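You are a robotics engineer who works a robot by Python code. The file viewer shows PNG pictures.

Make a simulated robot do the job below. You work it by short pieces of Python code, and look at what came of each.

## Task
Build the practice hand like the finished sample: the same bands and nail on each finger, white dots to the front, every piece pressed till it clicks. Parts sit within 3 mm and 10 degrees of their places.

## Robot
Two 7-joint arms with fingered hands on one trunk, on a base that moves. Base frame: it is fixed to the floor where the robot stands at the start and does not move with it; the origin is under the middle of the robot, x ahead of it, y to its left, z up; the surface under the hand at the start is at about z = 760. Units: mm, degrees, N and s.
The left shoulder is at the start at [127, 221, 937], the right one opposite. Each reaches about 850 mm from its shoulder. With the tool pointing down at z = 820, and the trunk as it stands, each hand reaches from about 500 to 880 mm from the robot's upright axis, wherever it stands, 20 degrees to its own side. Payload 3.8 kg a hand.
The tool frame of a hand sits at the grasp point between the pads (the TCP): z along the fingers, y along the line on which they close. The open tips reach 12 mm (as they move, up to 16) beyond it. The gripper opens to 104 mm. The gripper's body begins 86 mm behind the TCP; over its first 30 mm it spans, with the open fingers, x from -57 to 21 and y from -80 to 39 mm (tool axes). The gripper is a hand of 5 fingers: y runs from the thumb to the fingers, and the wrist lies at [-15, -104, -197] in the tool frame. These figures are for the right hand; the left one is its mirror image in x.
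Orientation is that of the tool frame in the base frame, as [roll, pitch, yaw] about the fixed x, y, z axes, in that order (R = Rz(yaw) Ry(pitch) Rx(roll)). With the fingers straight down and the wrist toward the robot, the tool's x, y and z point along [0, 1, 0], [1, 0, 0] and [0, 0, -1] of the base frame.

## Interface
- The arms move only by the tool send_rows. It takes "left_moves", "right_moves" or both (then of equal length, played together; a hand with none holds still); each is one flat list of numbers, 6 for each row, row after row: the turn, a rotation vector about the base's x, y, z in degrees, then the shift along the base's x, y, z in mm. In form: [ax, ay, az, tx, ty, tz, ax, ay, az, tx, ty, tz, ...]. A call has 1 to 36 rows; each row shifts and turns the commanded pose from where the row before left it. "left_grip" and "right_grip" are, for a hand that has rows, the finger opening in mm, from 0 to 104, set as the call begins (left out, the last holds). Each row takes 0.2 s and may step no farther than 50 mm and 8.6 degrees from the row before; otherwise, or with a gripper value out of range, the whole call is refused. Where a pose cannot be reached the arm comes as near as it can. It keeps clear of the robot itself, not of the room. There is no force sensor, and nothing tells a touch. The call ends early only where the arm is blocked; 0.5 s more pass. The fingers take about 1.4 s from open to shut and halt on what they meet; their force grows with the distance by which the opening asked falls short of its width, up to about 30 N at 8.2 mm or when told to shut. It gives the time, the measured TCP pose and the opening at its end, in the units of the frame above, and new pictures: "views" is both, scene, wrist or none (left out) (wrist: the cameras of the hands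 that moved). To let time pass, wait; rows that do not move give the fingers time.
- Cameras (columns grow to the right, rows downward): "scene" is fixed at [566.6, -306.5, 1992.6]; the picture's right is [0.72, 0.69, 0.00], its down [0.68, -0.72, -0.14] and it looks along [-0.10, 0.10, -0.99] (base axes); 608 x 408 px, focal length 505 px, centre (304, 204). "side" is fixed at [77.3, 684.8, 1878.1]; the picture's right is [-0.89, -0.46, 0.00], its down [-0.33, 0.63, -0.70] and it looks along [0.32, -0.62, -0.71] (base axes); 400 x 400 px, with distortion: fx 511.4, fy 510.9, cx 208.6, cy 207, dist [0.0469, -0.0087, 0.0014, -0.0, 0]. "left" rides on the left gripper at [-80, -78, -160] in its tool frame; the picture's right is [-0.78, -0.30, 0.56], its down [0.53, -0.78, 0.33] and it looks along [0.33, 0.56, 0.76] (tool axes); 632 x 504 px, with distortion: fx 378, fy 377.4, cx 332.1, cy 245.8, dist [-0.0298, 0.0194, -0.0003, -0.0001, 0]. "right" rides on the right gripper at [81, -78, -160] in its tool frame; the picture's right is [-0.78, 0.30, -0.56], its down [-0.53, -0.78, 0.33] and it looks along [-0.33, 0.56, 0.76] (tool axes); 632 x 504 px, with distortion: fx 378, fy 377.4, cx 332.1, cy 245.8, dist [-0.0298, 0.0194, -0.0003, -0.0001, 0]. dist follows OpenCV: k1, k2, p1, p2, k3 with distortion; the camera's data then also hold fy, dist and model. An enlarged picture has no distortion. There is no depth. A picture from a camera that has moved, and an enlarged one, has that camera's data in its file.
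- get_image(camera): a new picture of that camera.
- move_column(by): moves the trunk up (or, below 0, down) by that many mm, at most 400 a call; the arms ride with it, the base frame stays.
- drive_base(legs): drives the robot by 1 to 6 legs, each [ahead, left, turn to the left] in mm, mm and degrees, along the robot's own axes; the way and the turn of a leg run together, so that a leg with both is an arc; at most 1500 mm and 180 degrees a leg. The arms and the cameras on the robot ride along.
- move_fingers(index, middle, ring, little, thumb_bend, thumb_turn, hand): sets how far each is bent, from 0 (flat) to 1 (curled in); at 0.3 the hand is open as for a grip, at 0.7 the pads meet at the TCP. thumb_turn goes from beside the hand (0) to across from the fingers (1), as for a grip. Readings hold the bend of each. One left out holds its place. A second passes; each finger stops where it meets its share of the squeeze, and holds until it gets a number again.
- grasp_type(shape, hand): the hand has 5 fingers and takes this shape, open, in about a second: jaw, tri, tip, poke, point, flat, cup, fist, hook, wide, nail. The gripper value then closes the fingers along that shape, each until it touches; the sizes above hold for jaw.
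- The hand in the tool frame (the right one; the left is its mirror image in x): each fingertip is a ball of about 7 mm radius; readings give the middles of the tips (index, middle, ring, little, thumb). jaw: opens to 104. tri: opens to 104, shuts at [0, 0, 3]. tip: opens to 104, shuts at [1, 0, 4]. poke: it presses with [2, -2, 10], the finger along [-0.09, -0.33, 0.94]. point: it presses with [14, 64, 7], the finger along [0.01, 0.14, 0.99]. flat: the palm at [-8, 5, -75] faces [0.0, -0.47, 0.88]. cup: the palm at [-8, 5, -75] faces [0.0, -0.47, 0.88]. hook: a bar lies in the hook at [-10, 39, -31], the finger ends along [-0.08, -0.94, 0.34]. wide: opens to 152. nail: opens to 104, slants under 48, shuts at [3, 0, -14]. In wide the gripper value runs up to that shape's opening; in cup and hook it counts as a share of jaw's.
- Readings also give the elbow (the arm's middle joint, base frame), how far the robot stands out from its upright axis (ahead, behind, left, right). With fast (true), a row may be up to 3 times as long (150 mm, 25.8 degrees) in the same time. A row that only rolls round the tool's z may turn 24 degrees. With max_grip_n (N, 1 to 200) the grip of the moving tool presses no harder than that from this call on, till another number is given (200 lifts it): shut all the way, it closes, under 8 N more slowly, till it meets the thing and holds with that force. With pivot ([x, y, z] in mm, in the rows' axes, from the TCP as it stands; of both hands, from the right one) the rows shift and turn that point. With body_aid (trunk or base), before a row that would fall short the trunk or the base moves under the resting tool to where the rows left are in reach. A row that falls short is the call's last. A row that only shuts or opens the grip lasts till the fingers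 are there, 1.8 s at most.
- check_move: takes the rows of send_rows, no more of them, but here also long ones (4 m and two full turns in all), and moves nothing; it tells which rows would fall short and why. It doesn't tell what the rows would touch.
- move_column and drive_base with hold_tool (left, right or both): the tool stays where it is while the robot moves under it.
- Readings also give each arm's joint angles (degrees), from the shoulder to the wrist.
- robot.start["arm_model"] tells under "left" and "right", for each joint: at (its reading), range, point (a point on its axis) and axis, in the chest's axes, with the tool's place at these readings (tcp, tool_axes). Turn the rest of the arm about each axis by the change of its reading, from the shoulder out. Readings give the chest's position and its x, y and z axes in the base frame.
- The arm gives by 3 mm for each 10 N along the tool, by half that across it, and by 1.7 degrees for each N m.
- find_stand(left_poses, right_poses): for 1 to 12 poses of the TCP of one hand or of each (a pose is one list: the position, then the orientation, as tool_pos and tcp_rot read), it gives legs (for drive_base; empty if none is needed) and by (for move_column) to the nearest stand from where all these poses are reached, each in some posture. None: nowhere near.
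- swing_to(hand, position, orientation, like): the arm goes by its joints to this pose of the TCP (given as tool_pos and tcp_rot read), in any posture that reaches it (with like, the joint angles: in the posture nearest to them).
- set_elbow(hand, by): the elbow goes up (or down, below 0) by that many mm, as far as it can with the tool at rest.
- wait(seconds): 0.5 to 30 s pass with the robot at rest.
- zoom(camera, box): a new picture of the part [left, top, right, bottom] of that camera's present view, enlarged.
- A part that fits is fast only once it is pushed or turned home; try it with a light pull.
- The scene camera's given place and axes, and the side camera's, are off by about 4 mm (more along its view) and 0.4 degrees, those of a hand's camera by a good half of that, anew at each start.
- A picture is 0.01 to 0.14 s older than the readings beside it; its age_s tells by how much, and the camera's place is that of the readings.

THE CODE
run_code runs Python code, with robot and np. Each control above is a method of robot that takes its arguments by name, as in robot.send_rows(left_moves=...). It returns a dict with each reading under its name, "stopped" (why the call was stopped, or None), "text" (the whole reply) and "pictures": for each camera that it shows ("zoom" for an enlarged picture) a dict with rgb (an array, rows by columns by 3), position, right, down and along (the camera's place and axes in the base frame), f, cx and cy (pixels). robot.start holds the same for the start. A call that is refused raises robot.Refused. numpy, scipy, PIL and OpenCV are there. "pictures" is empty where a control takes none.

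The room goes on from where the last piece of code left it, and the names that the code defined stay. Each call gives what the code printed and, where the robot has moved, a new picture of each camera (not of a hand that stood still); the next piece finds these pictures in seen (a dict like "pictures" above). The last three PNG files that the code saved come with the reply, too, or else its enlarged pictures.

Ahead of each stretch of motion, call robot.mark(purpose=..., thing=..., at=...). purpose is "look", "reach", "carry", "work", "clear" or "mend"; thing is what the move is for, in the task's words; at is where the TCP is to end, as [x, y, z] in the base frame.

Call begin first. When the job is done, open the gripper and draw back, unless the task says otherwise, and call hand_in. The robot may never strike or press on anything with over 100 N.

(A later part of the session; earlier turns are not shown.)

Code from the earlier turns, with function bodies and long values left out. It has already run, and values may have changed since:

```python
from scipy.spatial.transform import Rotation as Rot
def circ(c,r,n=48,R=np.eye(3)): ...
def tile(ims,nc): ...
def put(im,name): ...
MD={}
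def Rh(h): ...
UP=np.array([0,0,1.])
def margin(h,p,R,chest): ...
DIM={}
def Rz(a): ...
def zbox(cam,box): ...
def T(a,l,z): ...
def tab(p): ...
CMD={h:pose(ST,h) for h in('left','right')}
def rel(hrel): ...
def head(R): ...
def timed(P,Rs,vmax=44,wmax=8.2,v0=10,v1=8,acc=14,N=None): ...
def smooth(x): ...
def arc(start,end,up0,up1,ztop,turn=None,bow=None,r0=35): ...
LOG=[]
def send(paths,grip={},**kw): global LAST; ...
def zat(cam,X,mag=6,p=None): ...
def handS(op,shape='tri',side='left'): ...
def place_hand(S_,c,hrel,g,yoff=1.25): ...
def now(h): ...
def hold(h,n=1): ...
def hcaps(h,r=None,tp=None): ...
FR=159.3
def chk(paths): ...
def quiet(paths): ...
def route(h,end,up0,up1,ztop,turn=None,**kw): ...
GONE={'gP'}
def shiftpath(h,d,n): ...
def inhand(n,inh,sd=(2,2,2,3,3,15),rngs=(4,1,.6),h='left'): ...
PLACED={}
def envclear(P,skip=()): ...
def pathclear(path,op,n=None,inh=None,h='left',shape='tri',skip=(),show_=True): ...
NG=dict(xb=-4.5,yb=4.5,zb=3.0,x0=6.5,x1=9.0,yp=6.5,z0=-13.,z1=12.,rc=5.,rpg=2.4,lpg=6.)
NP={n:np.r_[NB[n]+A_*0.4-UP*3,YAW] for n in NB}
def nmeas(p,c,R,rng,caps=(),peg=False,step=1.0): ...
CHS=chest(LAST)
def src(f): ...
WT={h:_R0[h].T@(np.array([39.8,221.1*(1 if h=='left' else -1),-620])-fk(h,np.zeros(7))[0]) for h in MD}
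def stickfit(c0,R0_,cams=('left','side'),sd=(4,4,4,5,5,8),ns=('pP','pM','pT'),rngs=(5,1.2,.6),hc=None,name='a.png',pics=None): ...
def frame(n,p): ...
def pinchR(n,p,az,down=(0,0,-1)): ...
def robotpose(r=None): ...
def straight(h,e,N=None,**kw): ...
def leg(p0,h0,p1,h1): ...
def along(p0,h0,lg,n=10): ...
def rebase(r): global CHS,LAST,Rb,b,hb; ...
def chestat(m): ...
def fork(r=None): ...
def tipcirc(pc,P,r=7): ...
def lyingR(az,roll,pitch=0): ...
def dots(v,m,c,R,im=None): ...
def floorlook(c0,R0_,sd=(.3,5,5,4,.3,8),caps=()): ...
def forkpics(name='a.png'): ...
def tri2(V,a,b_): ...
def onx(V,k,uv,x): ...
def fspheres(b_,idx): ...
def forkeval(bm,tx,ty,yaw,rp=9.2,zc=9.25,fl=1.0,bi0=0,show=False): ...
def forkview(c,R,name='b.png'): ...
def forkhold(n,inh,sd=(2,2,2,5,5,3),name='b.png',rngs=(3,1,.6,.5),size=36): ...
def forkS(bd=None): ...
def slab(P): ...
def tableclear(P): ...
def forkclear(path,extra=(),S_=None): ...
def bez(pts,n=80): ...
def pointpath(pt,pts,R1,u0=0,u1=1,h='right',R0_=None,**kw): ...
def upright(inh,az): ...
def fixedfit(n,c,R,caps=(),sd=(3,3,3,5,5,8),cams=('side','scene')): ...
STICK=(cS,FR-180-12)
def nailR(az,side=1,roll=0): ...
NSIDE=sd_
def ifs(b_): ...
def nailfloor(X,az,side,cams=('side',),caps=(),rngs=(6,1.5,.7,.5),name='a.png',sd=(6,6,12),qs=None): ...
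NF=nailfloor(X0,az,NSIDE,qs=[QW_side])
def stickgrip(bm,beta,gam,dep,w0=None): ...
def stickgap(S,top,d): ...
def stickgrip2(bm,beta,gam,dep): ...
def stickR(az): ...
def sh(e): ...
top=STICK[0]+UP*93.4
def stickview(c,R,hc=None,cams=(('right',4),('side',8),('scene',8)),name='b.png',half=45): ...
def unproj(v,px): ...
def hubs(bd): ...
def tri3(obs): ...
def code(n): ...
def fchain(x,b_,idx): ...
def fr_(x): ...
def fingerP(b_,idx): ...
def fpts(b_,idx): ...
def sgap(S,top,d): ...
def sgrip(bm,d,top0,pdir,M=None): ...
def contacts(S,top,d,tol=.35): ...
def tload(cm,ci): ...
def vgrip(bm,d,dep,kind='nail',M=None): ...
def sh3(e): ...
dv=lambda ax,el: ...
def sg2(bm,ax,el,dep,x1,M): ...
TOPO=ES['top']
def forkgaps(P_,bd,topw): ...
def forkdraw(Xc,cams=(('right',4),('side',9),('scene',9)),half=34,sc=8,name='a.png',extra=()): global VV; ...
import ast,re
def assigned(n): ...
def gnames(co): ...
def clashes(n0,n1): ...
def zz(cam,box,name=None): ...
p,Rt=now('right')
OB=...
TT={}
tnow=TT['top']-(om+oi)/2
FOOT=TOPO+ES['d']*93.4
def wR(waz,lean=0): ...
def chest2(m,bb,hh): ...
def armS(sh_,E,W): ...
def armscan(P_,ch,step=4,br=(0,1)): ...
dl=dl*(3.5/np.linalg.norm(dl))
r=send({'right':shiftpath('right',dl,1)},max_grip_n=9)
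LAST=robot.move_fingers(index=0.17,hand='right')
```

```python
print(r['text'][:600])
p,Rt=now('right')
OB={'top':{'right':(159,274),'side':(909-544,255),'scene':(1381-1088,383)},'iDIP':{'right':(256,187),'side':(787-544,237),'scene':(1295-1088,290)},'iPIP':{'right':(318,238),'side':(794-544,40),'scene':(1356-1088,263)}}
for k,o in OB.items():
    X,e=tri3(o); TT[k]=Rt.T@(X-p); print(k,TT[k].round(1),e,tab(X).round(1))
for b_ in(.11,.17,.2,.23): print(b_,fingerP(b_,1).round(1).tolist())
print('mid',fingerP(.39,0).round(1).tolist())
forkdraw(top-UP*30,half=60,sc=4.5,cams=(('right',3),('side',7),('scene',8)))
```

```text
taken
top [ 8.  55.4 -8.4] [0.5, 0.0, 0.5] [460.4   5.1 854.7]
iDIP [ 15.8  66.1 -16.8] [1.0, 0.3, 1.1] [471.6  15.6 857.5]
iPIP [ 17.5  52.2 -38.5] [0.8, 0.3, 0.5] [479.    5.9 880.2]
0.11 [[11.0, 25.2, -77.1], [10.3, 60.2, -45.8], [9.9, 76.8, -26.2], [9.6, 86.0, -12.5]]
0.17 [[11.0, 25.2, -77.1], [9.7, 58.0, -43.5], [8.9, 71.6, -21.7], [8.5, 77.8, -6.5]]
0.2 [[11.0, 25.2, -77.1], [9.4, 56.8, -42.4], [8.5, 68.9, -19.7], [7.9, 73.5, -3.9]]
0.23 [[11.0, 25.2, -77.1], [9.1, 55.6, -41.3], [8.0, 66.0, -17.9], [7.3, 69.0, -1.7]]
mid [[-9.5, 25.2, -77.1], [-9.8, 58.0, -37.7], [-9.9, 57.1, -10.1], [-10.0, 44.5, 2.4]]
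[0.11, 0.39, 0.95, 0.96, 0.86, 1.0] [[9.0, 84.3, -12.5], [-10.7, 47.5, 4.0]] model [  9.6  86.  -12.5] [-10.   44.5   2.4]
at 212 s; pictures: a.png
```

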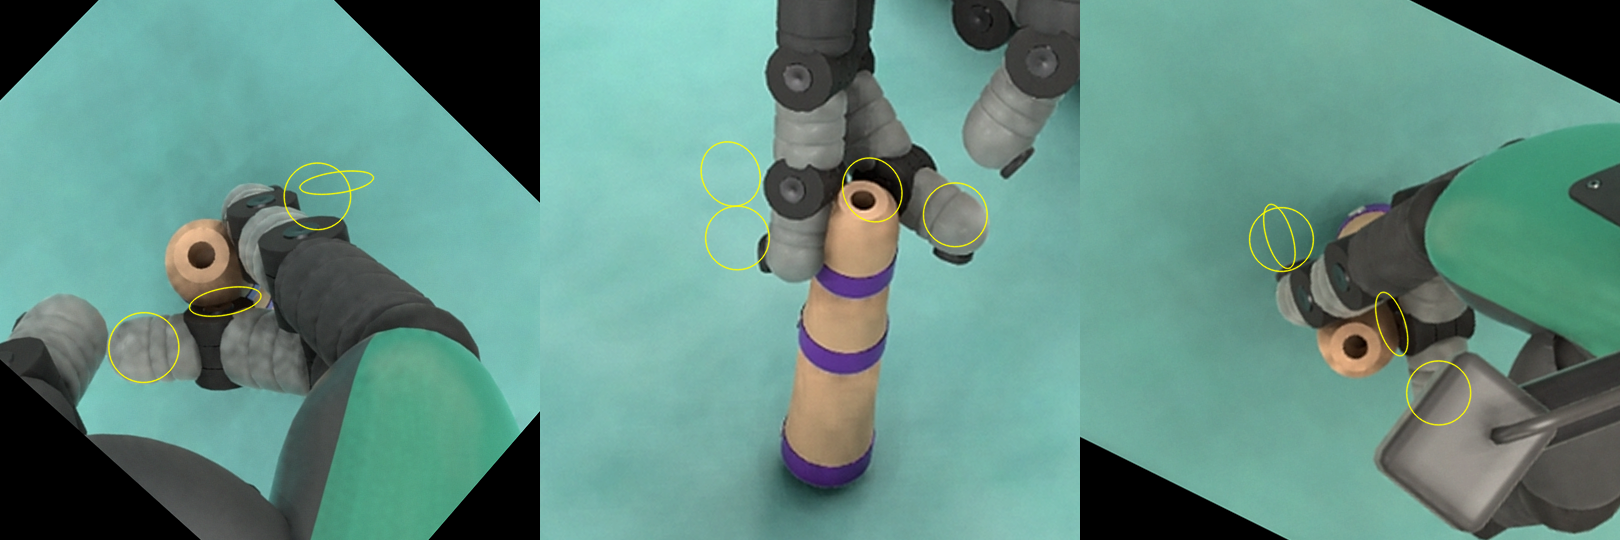

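```python
ax0=T(460.4,5.1,854.7)-STICK[0]; ax0/=np.linalg.norm(ax0)
R0s=Rot.from_rotvec(np.cross(UP,ax0)).as_matrix()@Rz(STICK[1]+35)
fc=[(p+Rt@s[:3],s[3]+1) for s in np.r_[fspheres(.22,1),fspheres(.39,0)][::2]]
cS,RSk=stickfit(STICK[0]+UP*1.3,R0s,cams=('side',),sd=(3,3,1,4,4,20),hc=fc,name='b.png')
ims=[]
for cam,mag in(('right',6),('side',14),('scene',14)):
    q=zat(cam,T(466,8,846),mag=mag); ims.append(np.clip(q['rgb'].astype(float)*1.7,0,255).astype(np.uint8))
put(tile(ims,3)[:,:1690],'a.png')
```

```text
stick foot [470.26   6.56 761.61] axis [-5.73 -1.08 57.  ] dot rel 18.1 sd [0.16 0.7  0.97 0.1  0.08 0.87]
at 212 s; pictures: b.png, a.png
```

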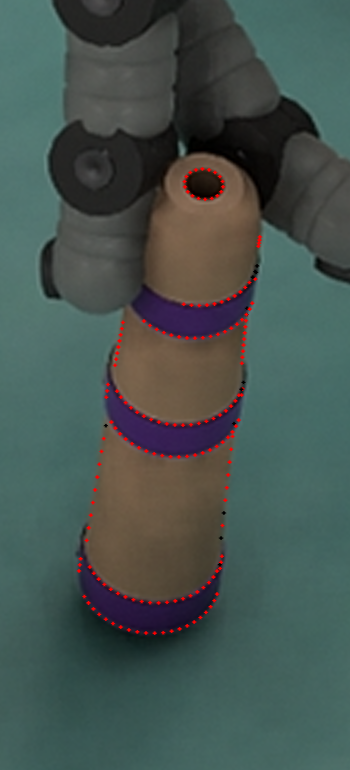

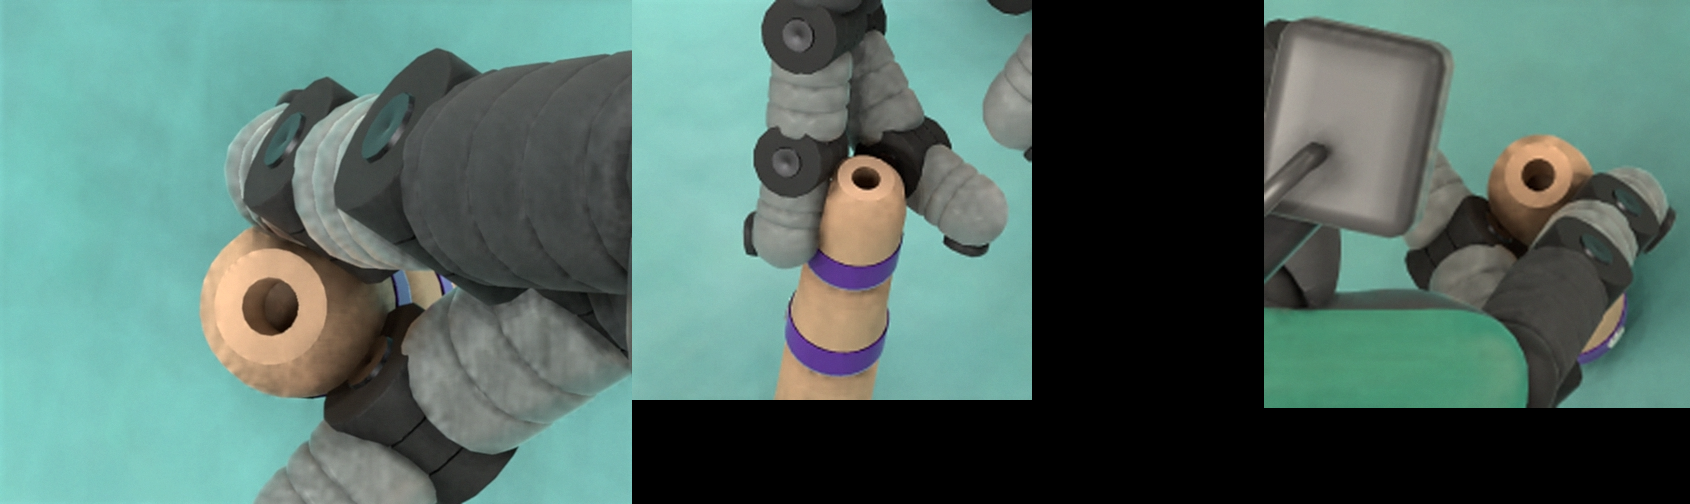

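```python
axs=RSk@UP; Rc=Rot.from_rotvec(np.cross(axs,UP)).as_matrix()
p,Rt=now('right'); SIH=(Rt.T@(cS-p),Rt.T@RSk); print(SIH[0],SIH[1][:,2],np.linalg.norm(SIH[0]-WT['right']))
s=CMD['right']; f0=s[0]+s[1]@SIH[0]; R2=Rc@s[1]; e=(f0+UP*4-R2@SIH[0],R2)
robot.mark(purpose='carry',thing='purple finger (used to draw the fallen white nail near)',at=[float(x) for x in e[0]])
r=send({'right':pointpath(SIH[0],[f0+UP*4],R2,v0=8,v1=6)})
def stickhold(inh,cams=('side','right'),sd=(3,3,3,4,4,10),name='b.png'):
    p,Rt=now('right'); bd=LAST['right_bend']; fc=[(p+Rt@s[:3],s[3]+1) for s in np.r_[fspheres(bd[0],1),fspheres(bd[1],0)][::2]]+[(p+Rt@s[:3],s[3]) for s in forkS()[42:]]
    c,R=stickfit(p+Rt@inh[0],Rt@inh[1],cams=cams,sd=sd,hc=fc,name=name); o=(Rt.T@(c-p),Rt.T@R)
    print('t',LAST['clock'],'bend',bd[:2],LAST['right_fingertips'][:2],'foot in tool',o[0].round(1),'top',(o[0]+o[1][:,2]*93.4).round(1),'L',np.linalg.norm(o[0]-WT['right']).round(1)); return o
def handzoom(name=None):
    q=zbox('right',[300,160,405,244]); im=np.clip(q['rgb'].astype(float)*1.7,0,255).astype(np.uint8); HZ.append((LAST['clock'],im)); 
    put(tile([i for t,i in HZ[-2:]],2),name or 'a.png'); print([t for t,i in HZ[-2:]])
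HZ=[(212,ims[0][:504,:632])]
SI1=stickhold(SIH,cams=('side',)); handzoom()
```

```text
[-39.45 117.39  43.12] [ 0.5  -0.66 -0.56] 327.9519397325904
right t 212.6 tab [433.07 -25.78 885.8 ] head 42.0 err [1.17 0.4  0.87] rot [ 0.04  0.15 -0.03] open 44.9 q [ 56.  46. -39.  49.  90. -85.  23.] chest z 1208.0
stick foot [465.33   3.68 764.68] axis [-0.64  3.59 57.18] dot rel 21.6 sd [0.82 1.71 2.3  0.12 0.09 1.76]
t 212.6 bend [0.16, 0.39] [[7.3, 78.2, -7.6], [-11.0, 48.2, 3.4]] foot in tool [-42.2 113.2  47.6] top [ 9.9 54.1 -2.5] L 328.7
[212, 212.6]
at 213 s; pictures: scene, right, side, b.png, a.png
```

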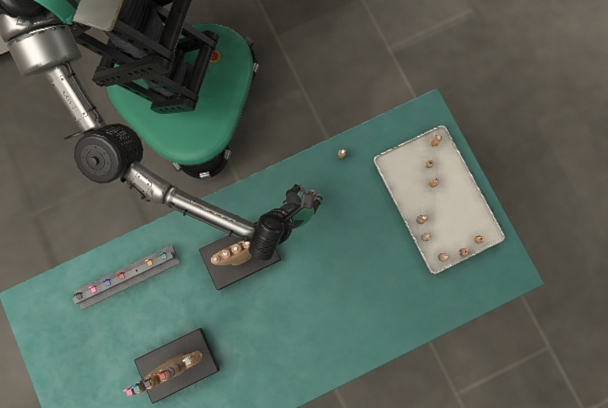

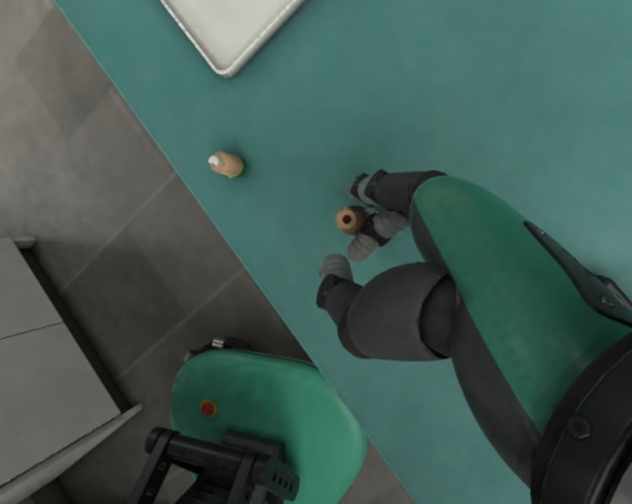

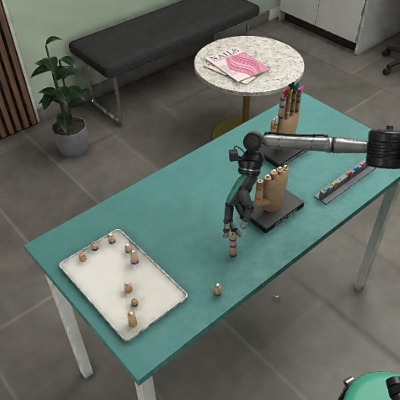

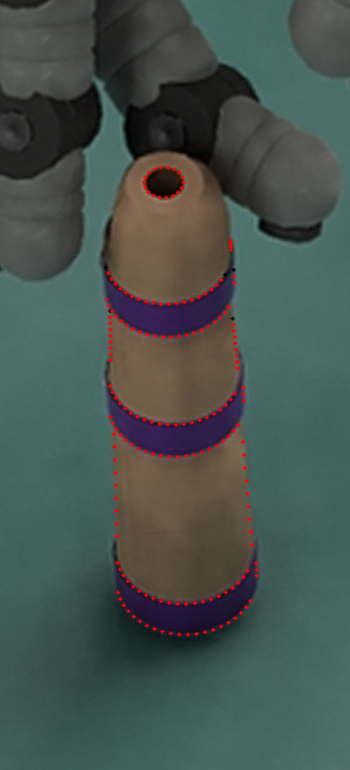

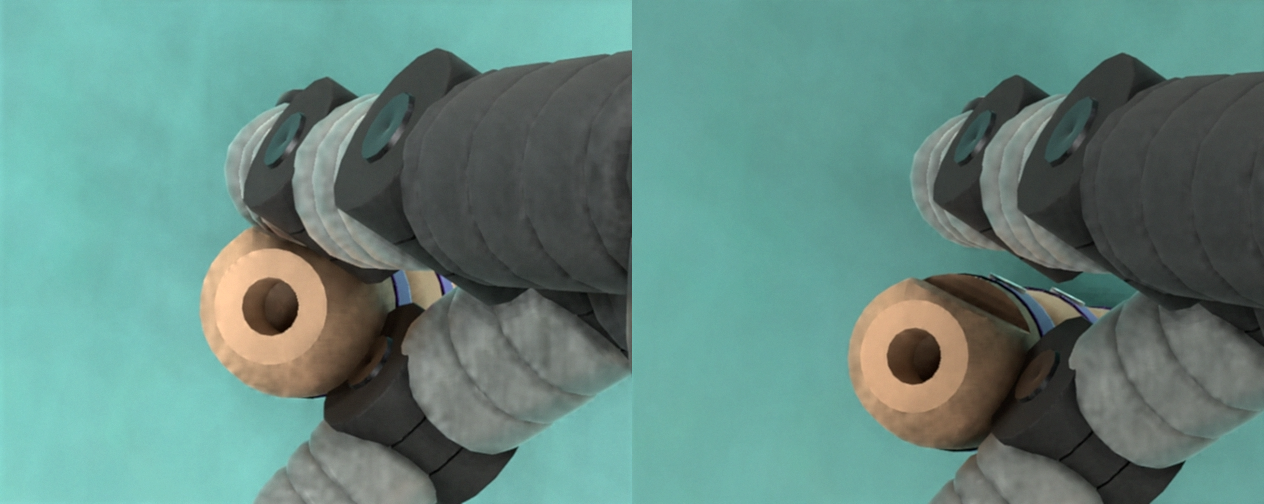

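```python
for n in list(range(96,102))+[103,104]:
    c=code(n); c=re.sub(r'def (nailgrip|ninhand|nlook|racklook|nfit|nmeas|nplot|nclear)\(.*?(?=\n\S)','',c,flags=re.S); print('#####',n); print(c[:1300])
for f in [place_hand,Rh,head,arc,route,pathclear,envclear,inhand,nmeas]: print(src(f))
print(NG,{k:np.r_[tab(v[:3]),v[3]].round(1) for k,v in NP.items()},DIM['pT'],GONE,PLACED)
```

```text
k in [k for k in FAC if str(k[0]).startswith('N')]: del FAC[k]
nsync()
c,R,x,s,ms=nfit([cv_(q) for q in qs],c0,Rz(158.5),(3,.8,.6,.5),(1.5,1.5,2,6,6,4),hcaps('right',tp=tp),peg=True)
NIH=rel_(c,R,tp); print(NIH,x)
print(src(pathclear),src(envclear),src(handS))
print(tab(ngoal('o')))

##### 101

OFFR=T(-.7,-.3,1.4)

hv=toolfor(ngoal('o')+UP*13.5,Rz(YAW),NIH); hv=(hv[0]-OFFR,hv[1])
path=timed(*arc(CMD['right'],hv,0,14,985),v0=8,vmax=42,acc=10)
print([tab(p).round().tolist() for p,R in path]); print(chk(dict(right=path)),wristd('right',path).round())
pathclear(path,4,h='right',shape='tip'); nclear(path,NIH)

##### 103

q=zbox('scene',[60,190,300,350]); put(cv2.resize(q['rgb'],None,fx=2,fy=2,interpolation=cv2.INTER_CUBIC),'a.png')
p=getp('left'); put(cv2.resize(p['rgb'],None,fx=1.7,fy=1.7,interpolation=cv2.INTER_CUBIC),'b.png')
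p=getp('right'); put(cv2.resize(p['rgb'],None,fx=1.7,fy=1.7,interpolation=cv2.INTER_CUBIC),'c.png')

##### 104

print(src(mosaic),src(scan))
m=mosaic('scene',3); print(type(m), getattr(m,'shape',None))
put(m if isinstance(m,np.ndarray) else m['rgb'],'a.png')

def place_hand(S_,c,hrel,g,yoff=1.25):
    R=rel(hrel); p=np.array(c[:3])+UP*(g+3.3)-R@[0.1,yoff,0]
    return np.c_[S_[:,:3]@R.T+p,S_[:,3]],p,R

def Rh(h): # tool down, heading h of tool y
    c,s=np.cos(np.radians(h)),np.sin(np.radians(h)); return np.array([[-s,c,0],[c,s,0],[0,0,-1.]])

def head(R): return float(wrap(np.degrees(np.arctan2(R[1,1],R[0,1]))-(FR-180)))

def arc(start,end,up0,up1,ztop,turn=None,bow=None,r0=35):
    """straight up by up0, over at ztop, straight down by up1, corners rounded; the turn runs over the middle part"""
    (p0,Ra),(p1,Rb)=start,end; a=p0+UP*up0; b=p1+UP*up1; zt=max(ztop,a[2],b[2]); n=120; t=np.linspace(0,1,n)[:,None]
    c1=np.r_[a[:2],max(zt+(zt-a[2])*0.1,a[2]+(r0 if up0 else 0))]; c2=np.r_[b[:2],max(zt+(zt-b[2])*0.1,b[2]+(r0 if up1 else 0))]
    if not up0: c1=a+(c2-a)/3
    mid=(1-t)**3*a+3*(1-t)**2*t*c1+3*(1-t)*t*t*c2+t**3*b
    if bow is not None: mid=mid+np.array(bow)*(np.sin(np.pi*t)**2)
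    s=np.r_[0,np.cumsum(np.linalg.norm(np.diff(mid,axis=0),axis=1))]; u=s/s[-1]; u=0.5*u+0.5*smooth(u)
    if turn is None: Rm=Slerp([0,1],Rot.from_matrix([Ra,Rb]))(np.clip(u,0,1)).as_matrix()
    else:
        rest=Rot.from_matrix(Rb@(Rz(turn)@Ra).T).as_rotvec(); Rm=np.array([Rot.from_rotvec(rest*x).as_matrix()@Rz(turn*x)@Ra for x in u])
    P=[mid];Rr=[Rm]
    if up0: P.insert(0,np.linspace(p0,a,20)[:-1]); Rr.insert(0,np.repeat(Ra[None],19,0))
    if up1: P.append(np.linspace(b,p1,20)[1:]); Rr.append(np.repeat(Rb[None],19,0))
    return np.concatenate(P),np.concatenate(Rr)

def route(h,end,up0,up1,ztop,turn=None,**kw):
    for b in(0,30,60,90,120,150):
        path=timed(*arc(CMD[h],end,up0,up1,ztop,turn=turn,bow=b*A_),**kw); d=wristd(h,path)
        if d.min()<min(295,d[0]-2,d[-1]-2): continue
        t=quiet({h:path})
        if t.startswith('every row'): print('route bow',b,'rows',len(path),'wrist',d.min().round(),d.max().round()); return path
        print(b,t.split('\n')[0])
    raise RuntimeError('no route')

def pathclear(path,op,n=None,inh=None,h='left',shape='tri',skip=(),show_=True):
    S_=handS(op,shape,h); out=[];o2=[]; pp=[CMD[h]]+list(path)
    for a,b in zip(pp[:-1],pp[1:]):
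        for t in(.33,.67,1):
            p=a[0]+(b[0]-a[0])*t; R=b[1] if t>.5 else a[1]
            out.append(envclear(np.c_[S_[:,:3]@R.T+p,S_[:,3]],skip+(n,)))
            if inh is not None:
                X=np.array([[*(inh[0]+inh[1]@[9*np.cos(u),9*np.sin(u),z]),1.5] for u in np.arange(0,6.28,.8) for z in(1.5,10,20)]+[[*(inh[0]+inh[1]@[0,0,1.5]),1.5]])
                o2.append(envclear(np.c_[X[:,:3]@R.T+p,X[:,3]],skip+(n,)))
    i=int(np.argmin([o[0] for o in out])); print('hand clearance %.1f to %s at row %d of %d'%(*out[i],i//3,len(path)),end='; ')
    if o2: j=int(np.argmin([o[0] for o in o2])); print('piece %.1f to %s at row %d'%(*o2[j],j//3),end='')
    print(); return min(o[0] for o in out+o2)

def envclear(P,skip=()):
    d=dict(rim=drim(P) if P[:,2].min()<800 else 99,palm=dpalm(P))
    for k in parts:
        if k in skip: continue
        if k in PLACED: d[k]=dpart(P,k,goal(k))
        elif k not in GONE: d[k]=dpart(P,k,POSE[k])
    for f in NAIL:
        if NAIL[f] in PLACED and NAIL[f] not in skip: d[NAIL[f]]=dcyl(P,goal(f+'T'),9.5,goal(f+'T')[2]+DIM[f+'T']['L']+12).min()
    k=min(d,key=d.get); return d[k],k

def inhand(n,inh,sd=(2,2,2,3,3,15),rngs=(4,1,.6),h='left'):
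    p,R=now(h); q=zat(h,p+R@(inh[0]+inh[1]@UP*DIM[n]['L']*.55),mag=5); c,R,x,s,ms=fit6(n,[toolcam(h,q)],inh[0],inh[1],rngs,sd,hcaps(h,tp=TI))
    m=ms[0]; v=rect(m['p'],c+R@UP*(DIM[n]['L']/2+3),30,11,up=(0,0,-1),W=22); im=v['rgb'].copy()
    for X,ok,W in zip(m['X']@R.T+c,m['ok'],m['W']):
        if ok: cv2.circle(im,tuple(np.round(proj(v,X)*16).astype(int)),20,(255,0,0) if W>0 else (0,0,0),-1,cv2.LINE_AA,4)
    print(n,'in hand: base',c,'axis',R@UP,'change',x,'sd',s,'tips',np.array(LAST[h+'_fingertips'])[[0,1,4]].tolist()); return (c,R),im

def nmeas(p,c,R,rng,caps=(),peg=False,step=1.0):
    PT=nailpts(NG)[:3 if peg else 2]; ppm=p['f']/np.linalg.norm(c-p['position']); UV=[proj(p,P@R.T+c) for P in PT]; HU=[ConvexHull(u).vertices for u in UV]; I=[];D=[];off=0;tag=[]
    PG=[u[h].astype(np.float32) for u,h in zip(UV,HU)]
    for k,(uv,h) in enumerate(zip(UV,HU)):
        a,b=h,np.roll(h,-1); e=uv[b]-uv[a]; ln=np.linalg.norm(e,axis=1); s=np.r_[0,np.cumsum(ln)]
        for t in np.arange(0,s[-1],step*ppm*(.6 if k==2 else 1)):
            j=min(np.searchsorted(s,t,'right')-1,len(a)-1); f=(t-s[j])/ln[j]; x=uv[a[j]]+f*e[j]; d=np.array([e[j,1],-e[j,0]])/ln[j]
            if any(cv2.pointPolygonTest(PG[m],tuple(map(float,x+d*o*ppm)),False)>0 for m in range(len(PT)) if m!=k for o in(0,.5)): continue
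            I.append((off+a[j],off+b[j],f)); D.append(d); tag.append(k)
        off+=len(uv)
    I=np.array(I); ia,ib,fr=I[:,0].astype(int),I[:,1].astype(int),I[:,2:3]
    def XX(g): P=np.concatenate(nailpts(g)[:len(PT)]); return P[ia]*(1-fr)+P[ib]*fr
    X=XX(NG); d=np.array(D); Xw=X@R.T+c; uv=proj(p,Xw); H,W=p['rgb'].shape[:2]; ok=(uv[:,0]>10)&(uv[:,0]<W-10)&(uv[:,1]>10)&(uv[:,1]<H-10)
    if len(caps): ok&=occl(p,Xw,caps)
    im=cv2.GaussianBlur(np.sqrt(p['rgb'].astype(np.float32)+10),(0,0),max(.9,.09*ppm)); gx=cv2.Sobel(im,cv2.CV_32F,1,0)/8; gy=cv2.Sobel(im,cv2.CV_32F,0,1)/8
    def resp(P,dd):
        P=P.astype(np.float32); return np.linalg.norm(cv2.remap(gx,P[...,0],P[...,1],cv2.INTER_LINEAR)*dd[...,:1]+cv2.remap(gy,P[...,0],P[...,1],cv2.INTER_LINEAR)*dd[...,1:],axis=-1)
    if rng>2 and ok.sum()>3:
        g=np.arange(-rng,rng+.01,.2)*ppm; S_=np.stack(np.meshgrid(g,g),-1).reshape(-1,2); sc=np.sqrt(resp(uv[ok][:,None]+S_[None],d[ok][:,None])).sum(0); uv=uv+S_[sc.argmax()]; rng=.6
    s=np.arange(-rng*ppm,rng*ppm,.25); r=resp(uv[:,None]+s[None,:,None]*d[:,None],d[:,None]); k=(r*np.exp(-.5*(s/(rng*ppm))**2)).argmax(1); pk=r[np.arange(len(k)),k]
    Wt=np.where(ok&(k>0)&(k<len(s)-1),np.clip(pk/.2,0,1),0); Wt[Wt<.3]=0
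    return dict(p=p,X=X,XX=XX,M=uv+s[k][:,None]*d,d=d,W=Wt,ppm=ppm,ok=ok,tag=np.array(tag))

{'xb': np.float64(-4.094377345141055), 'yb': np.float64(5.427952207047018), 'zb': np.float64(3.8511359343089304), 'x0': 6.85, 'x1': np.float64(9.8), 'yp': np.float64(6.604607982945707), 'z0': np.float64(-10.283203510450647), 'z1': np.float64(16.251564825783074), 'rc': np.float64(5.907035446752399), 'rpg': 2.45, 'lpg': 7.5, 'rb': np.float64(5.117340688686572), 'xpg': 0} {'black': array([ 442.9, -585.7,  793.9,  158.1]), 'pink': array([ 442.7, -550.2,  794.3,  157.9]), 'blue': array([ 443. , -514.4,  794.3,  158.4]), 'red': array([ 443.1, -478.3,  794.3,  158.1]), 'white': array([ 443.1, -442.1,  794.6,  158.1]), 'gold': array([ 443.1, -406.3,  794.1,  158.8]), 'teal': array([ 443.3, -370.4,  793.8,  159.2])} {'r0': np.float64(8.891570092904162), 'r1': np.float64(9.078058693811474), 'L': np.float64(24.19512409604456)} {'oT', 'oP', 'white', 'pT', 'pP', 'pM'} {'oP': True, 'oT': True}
at 213 s; pictures: none, as the robot has not moved
```

```python
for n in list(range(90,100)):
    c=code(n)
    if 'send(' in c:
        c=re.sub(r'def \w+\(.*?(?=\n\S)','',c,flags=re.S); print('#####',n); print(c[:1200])
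print([ (h,t,tab(c[0]).round(1).tolist()) for h,t,c,m in LOG if h=='right'][:20])
```

```text
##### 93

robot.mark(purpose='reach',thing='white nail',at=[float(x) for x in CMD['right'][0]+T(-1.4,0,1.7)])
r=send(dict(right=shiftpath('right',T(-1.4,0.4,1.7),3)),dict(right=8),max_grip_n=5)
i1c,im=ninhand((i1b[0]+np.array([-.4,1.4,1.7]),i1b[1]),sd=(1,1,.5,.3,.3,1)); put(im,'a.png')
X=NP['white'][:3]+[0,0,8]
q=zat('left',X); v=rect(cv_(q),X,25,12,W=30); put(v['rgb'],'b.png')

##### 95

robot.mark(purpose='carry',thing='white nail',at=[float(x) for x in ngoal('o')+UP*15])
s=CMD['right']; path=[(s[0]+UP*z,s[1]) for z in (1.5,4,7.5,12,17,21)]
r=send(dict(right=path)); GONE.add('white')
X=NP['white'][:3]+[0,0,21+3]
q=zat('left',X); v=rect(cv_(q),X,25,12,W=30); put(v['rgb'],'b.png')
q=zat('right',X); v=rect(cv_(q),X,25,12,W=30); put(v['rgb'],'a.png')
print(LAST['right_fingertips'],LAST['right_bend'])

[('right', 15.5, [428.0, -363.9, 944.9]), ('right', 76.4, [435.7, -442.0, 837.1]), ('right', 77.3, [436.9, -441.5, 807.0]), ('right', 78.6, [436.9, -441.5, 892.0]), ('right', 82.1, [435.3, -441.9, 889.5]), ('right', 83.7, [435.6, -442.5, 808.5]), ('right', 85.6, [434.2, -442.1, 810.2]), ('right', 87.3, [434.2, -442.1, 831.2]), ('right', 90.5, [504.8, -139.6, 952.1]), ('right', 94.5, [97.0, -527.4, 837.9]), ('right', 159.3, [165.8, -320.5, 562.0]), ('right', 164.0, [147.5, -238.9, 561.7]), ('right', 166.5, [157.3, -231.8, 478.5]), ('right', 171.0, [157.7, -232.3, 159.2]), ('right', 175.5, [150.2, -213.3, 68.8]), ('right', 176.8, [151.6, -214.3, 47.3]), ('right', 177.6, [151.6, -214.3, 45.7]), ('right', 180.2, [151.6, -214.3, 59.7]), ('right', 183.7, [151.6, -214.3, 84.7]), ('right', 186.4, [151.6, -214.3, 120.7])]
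at 213 s; pictures: none, as the robot has not moved
```

```python
p,Rt=now('right'); bd=LAST['right_bend']; fc=[(p+Rt@s[:3],s[3]+1) for s in np.r_[fspheres(bd[0],1),fspheres(bd[1],0)][::2]]+[(p+Rt@s[:3],s[3]) for s in forkS()[42:]]
cS,RSk=stickfit(T(467,4,761.3),Rt@SI1[1],cams=('side','scene'),sd=(4,4,.4,4,4,8),hc=fc,name='b.png')
forkdraw(cS+RSk@UP*83,half=40,sc=7)
print(tab(cS+RSk@UP*93.4))
```

```text
stick foot [467.04   1.74 761.45] axis [-0.5   3.47 57.19] dot rel 19.1 sd [0.15 0.29 0.4  0.09 0.08 3.82]
[0.16, 0.39, 0.95, 0.96, 0.86, 1.0] [[7.3, 78.2, -7.6], [-11.0, 48.2, 3.4]] model [ 8.7 79.2 -7.4] [-10.   44.5   2.4]
[466.23   7.38 854.67]
at 213 s; pictures: b.png, a.png
```

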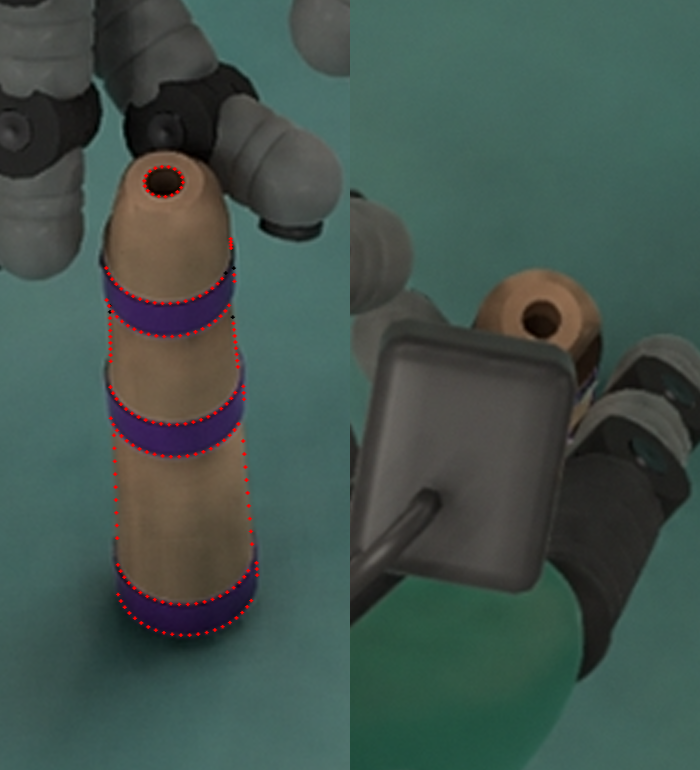

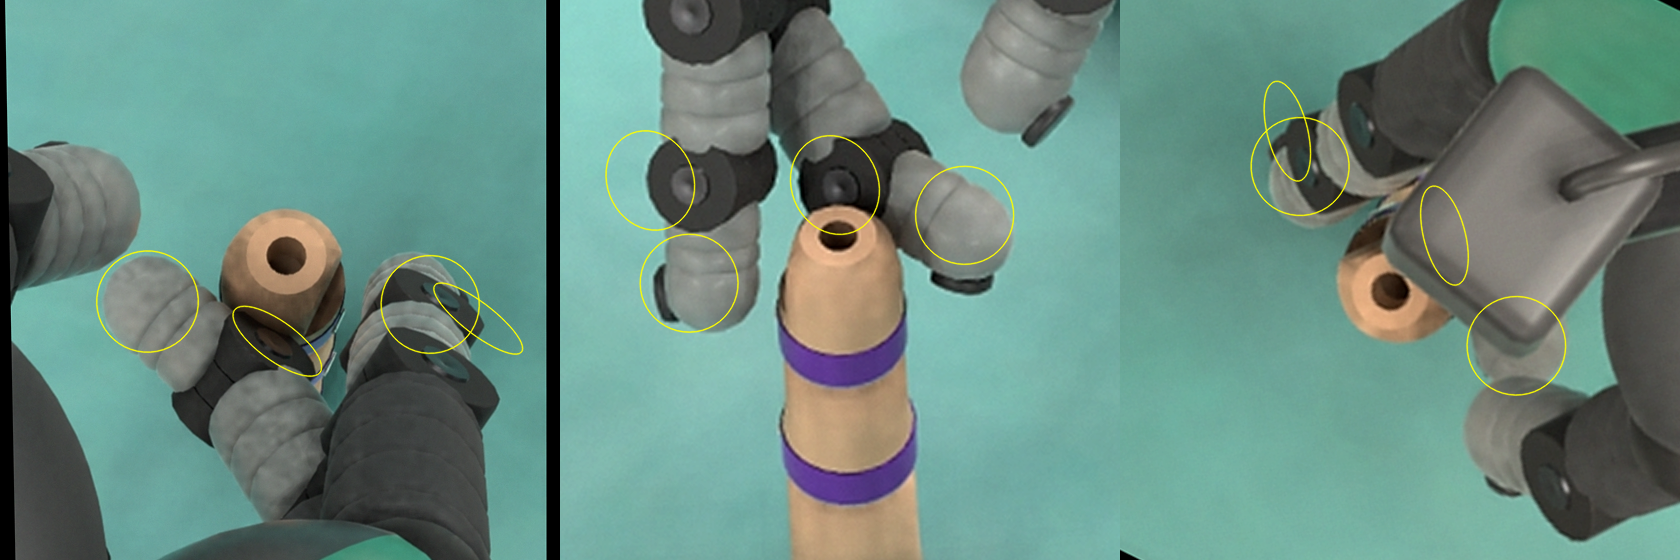

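```python
OB={'iDIP':{'right':(436,293),'side':(689-560,183),'scene':(1301-1120,157)},'iPIP':{'right':(449,367),'side':(688-560,12),'scene':(1361-1120,122)},'mDIP':{'right':(278,341),'side':(840-560,186)}}
I16={}
for k,o in OB.items():
    X,e=tri3(o); I16[k]=Rt.T@(X-p); print(k,I16[k].round(1),e)
STICK=(T(467.0,1.7,760.7),19+FR-180); topS=STICK[0]+UP*93.4
s=CMD['right']; pre=[(s[0]+T(a,l,z),s[1]) for a,l,z in((0,-2.5,0),(0,-5.5,.5),(0,-7.5,4),(1,-8,14),(4,-7,30))]
print([np.round(forkgaps((a+(p-s[0]),b_),(.2,.39),topS),1) for a,b_ in pre])
Rg=rel(109); pg=STICK[0]+UP*(69.2+8.5+3.3)-Rg@[0.3,0,0]; hov=(pg+UP*38,Rg)
C0=CMD['right']; CMD['right']=pre[-1]
path=timed(*arc(pre[-1],hov,0,6,925),v0=16,v1=6)
print(len(path),[tab(x[0]).round().tolist() for x in path]); CMD['right']=C0
turn=[(pg+UP*3+T(-7,-12,0)*t,Rz(-154*t)@Rg) for t in np.linspace(0,1,9)]
print(quiet({'right':pre+path+[(pg,Rg)]+turn}))
for t in(0,4,8): print(margin('right',*turn[t],CHS).max(1).round())
pathclear(path,32,h='right',shape='tip')
for P_ in turn[::2]:
    S_=np.r_[handS(18,'tip','right'),[(81,-78,-160,22),(-15,-104,-197,42)]]; print(envclear(np.c_[S_[:,:3]@P_[1].T+P_[0],S_[:,3]]))
```

```text
iDIP [ 15.9  68.6 -18.9] [1.0, 0.4, 1.4]
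iPIP [ 17.   54.7 -39.9] [0.4, 0.2, 0.4]
mDIP [-2.8 57.9 -9.1] [0.5, 0.5]
[array([-3. ,  0.9]), array([-0.5, -1.3]), array([ 2.2, -2. ]), array([8.7, 2.1]), array([22.4, 16.4])]
15 [[439.0, -30.0, 916.0], [443.0, -26.0, 918.0], [447.0, -21.0, 919.0], [450.0, -17.0, 919.0], [453.0, -14.0, 919.0], [456.0, -11.0, 918.0], [459.0, -7.0, 916.0], [461.0, -5.0, 914.0], [463.0, -2.0, 910.0], [465.0, -1.0, 906.0], [466.0, 1.0, 901.0], [467.0, 1.0, 896.0], [467.0, 2.0, 891.0], [467.0, 2.0, 887.0], [467.0, 2.0, 880.0]]
every row is in reach
right fingertips at the last pose, as now bent (base frame): [[468.0, -240.0, 852.0], [438.0, -220.0, 842.0], [403.0, -176.0, 902.0], [393.0, -180.0, 908.0], [441.0, -186.0, 857.0]]
[29. 29. -7. -7.]
[54. 33.  7.  7.]
[28. 28. -9. -9.]
hand clearance 30.1 to oT at row 0 of 15; 
(np.float64(84.06379621415576), 'oT')
(np.float64(72.38943556737566), 'oT')
(np.float64(76.88693613641523), 'oT')
(np.float64(65.36364406800632), 'oT')
(np.float64(74.84723237160908), 'oT')
at 213 s; pictures: scene, side
```

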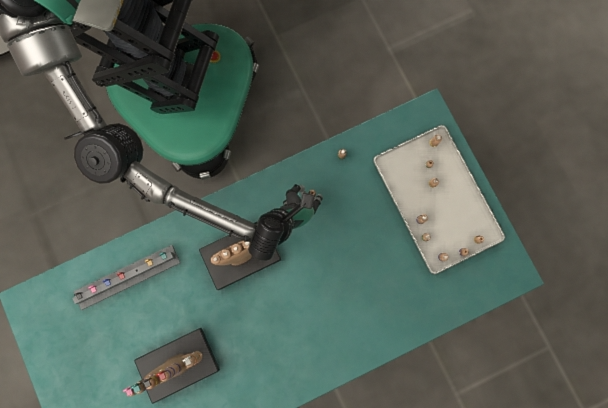

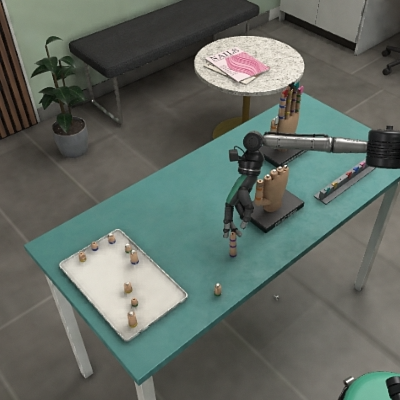

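```python
s=CMD['right']; pre=[(s[0]+T(a,l,z),s[1]) for a,l,z in((.5,-2.5,0),(1.5,-5.3,.5),(3,-6.5,4),(4,-7,14),(6,-6,30),(9,-3,42))]
print([np.round(forkgaps((a+(p-s[0]),b_),(.2,.39),topS),1) for a,b_ in pre])
hov=(pg+UP*36-T(1.3,.4,1),Rg)
path=timed(*arc(pre[-1],hov,0,6,930),v0=16,v1=6)
assert chk({'right':pre+path})
robot.mark(purpose='mend',thing='purple finger (fork grip slipped; take it anew with thumb and index)',at=[float(x) for x in pg])
r=send({'right':pre})
r=send({'right':path},{'right':32},max_grip_n=30)
print(r['right_shape'],r['right_fingertips'])
cS,RSk=stickfit(STICK[0],Rz(STICK[1]),cams=('side','right'),sd=(4,4,.3,2,2,8),hc=hcaps('right',tp=now('right')),name='b.png')
```

```text
[array([-2.7,  1.2]), array([ 0.2, -0.1]), array([3. , 0.9]), array([9.4, 4.7]), array([22.3, 17.5]), array([32., 30.])]
right t 214.2 tab [441.96 -28.95 928.8 ] head 41.9 err [1.06 0.24 1.87] rot [-0.02 -0.04 -0.04] open 43.8 q [ 60.  47. -38.  50.  90. -90.  25.] chest z 1208.0
right t 217.7 tab [467.51   1.34 877.5 ] head 108.8 err [ 1.52 -0.06  0.8 ] rot [ 0.03 -0.41 -0.2 ] open 31.2 q [ 55.  44. -38.  56.  89. -75. -67.] chest z 1209.0
tip [[0.4, 22.6, 3.5], [-9.7, -4.1, -47.5], [-25.0, -7.3, -55.5], [-35.6, -7.6, -62.0], [0.4, -24.4, 3.3]]
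stick foot [466.28   1.32 760.74] axis [-0.28 -0.03 57.3 ] dot rel 53.7 sd [0.05 0.05 0.06 0.04 0.05 0.52]
at 218 s; pictures: scene, right, side, b.png
```

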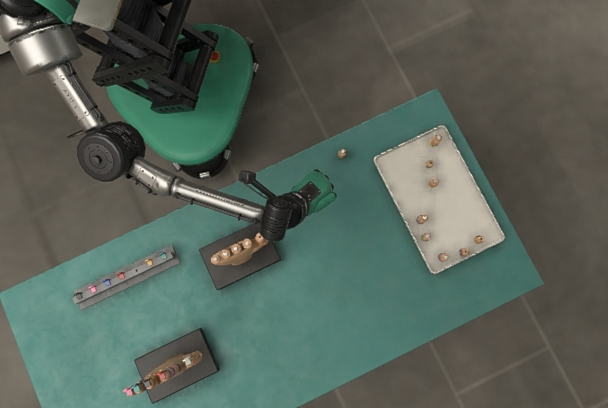

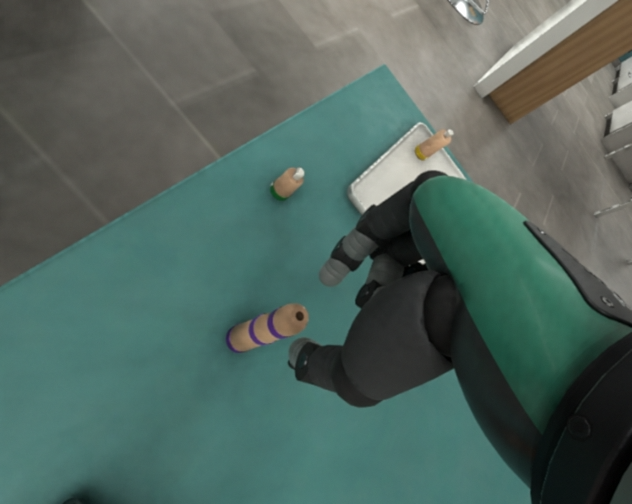

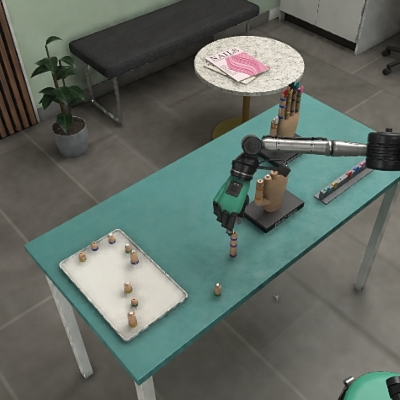

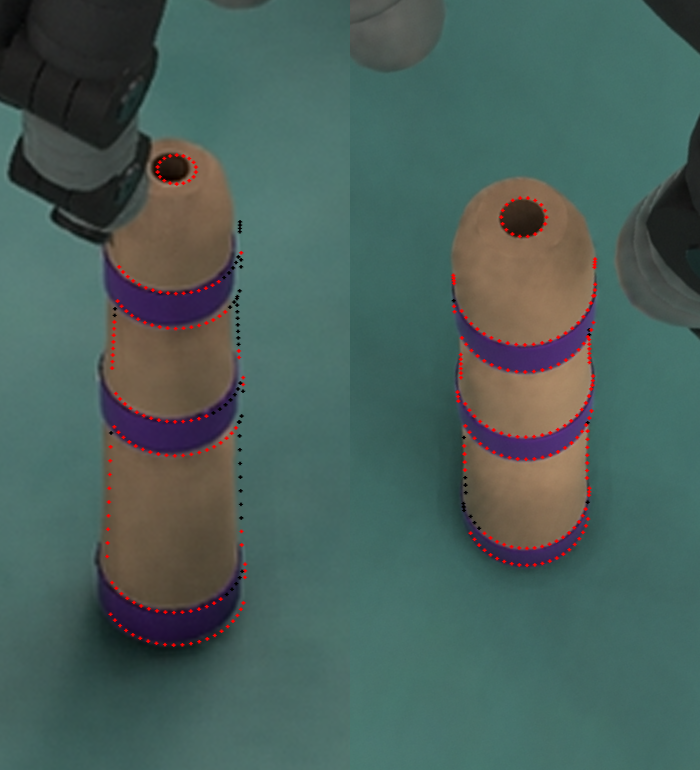

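```python
p,Rt=now('right'); cT=T(466.9,1.7,760.7+69.2)
i0=(Rt.T@(cT-p),Rt.T@Rz(STICK[1])); print(i0[0])
i1,im1=inhand('pT',i0,sd=(2,2,.5,.1,.1,.5),h='right')
want=np.array([0.4,-0.6,11.8]); dl=Rt@(i1[0]-want); print(tab(dl))
e=(CMD['right'][0]+dl,CMD['right'][1]); s=CMD['right']; t=np.linspace(0,1,80); u=smooth(t/.35)
path=timed(np.c_[s[0][:2]+u[:,None]*dl[:2],s[0][2]+t*dl[2]],np.repeat(s[1][None],80,0),v0=8,v1=4,acc=6)
r=send({'right':path})
p,Rt=now('right'); i2,im2=inhand('pT',(want,i1[1]),sd=(2,2,.8,.1,.1,.5),h='right'); put(tile([im1,im2],2),'a.png'); print('by readings',Rt.T@(cT-p))
```

```text
[-0.17  1.13 47.66]
pT in hand: base [ 0.92  1.07 48.05] axis [-0. -0. -1.] change [-1.08 -0.05 -0.39 -0.1  -0.12 -0.05] sd [0.13 0.13 0.35 0.09 0.09 0.5 ] tips [[0.4, 22.6, 3.5], [-9.7, -4.1, -47.5], [0.4, -24.4, 3.3]]
[ -0.84   1.4  -36.26]
right t 218.9 tab [467.34   2.34 841.4 ] head 108.7 err [ 2.2  -0.46  0.96] rot [ 0.   -0.32 -0.3 ] open 31.2 q [ 54.  42. -38.  51.  88. -73. -71.] chest z 1209.0
pT in hand: base [ 0.68  0.07 13.21] axis [-0.  0. -1.] change [-0.28  0.67 -1.41 -0.06 -0.12 -0.04] sd [0.15 0.15 0.34 0.09 0.09 0.5 ] tips [[0.4, 22.6, 3.5], [-9.7, -4.1, -47.5], [0.4, -24.4, 3.3]]
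by readings [ 0.68  0.79 12.64]
at 219 s; pictures: scene, right, side, a.png
```

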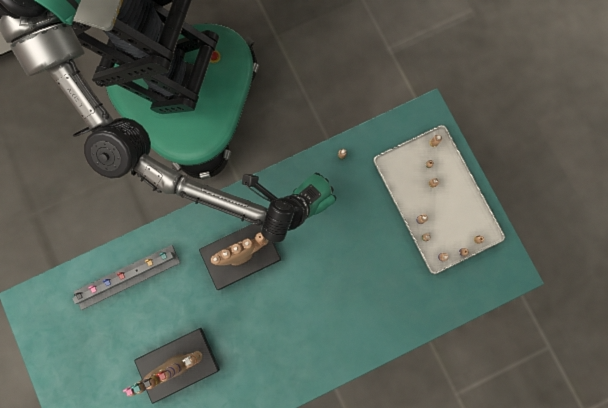

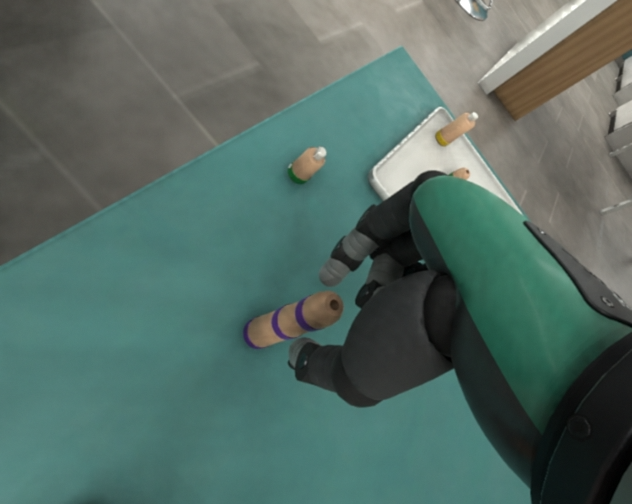

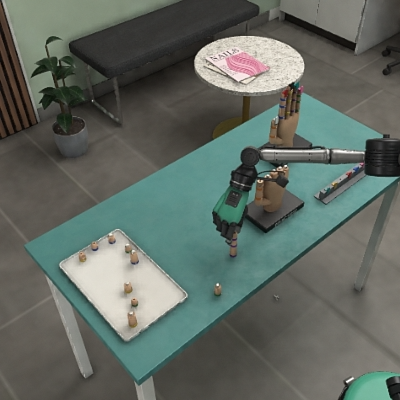

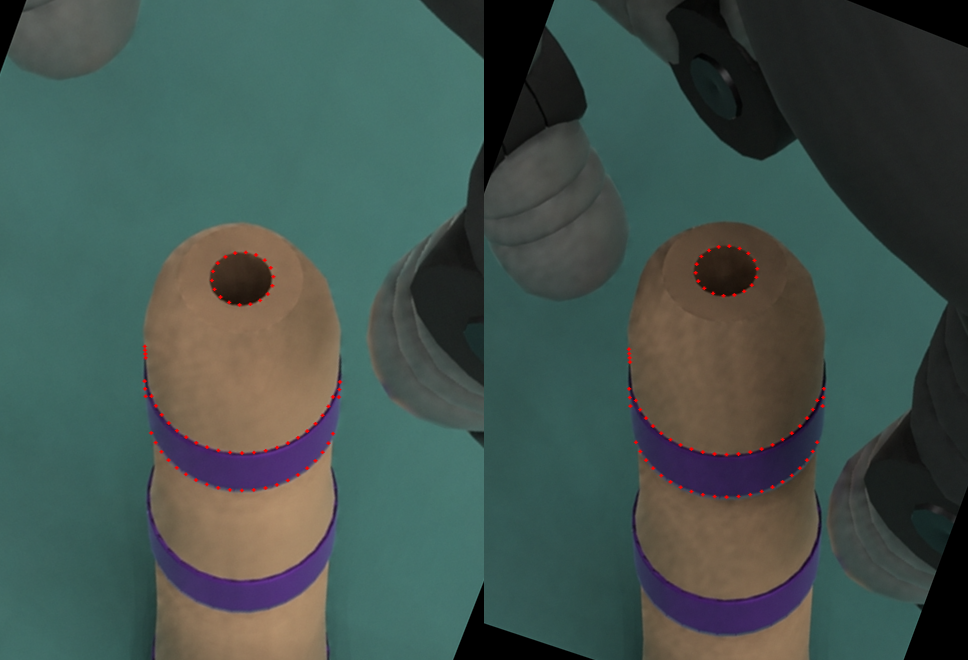

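```python
r=send({'right':hold('right')},{'right':10},max_grip_n=8)
i3,im3=inhand('pT',i2,sd=(2,2,.8,2,2,.5),h='right'); put(tile([im2,im3],2),'a.png')
```

```text
right t 220.2 tab [467.43   2.38 841.5 ] head 108.7 err [ 2.29 -0.42  1.06] rot [ 0.   -0.32 -0.3 ] open 13.2 q [ 54.  42. -38.  51.  88. -73. -71.] chest z 1209.0
pT in hand: base [ 1.17 -0.17 12.96] axis [ 0.   -0.04 -1.  ] change [-0.49 -0.24  0.25  2.37 -0.21  0.01] sd [0.21 0.26 0.6  0.25 0.29 0.5 ] tips [[0.9, 11.6, 4.5], [-9.0, -3.7, -52.3], [-0.3, -14.9, 2.8]]
at 220 s; pictures: scene, right, side, a.png
```

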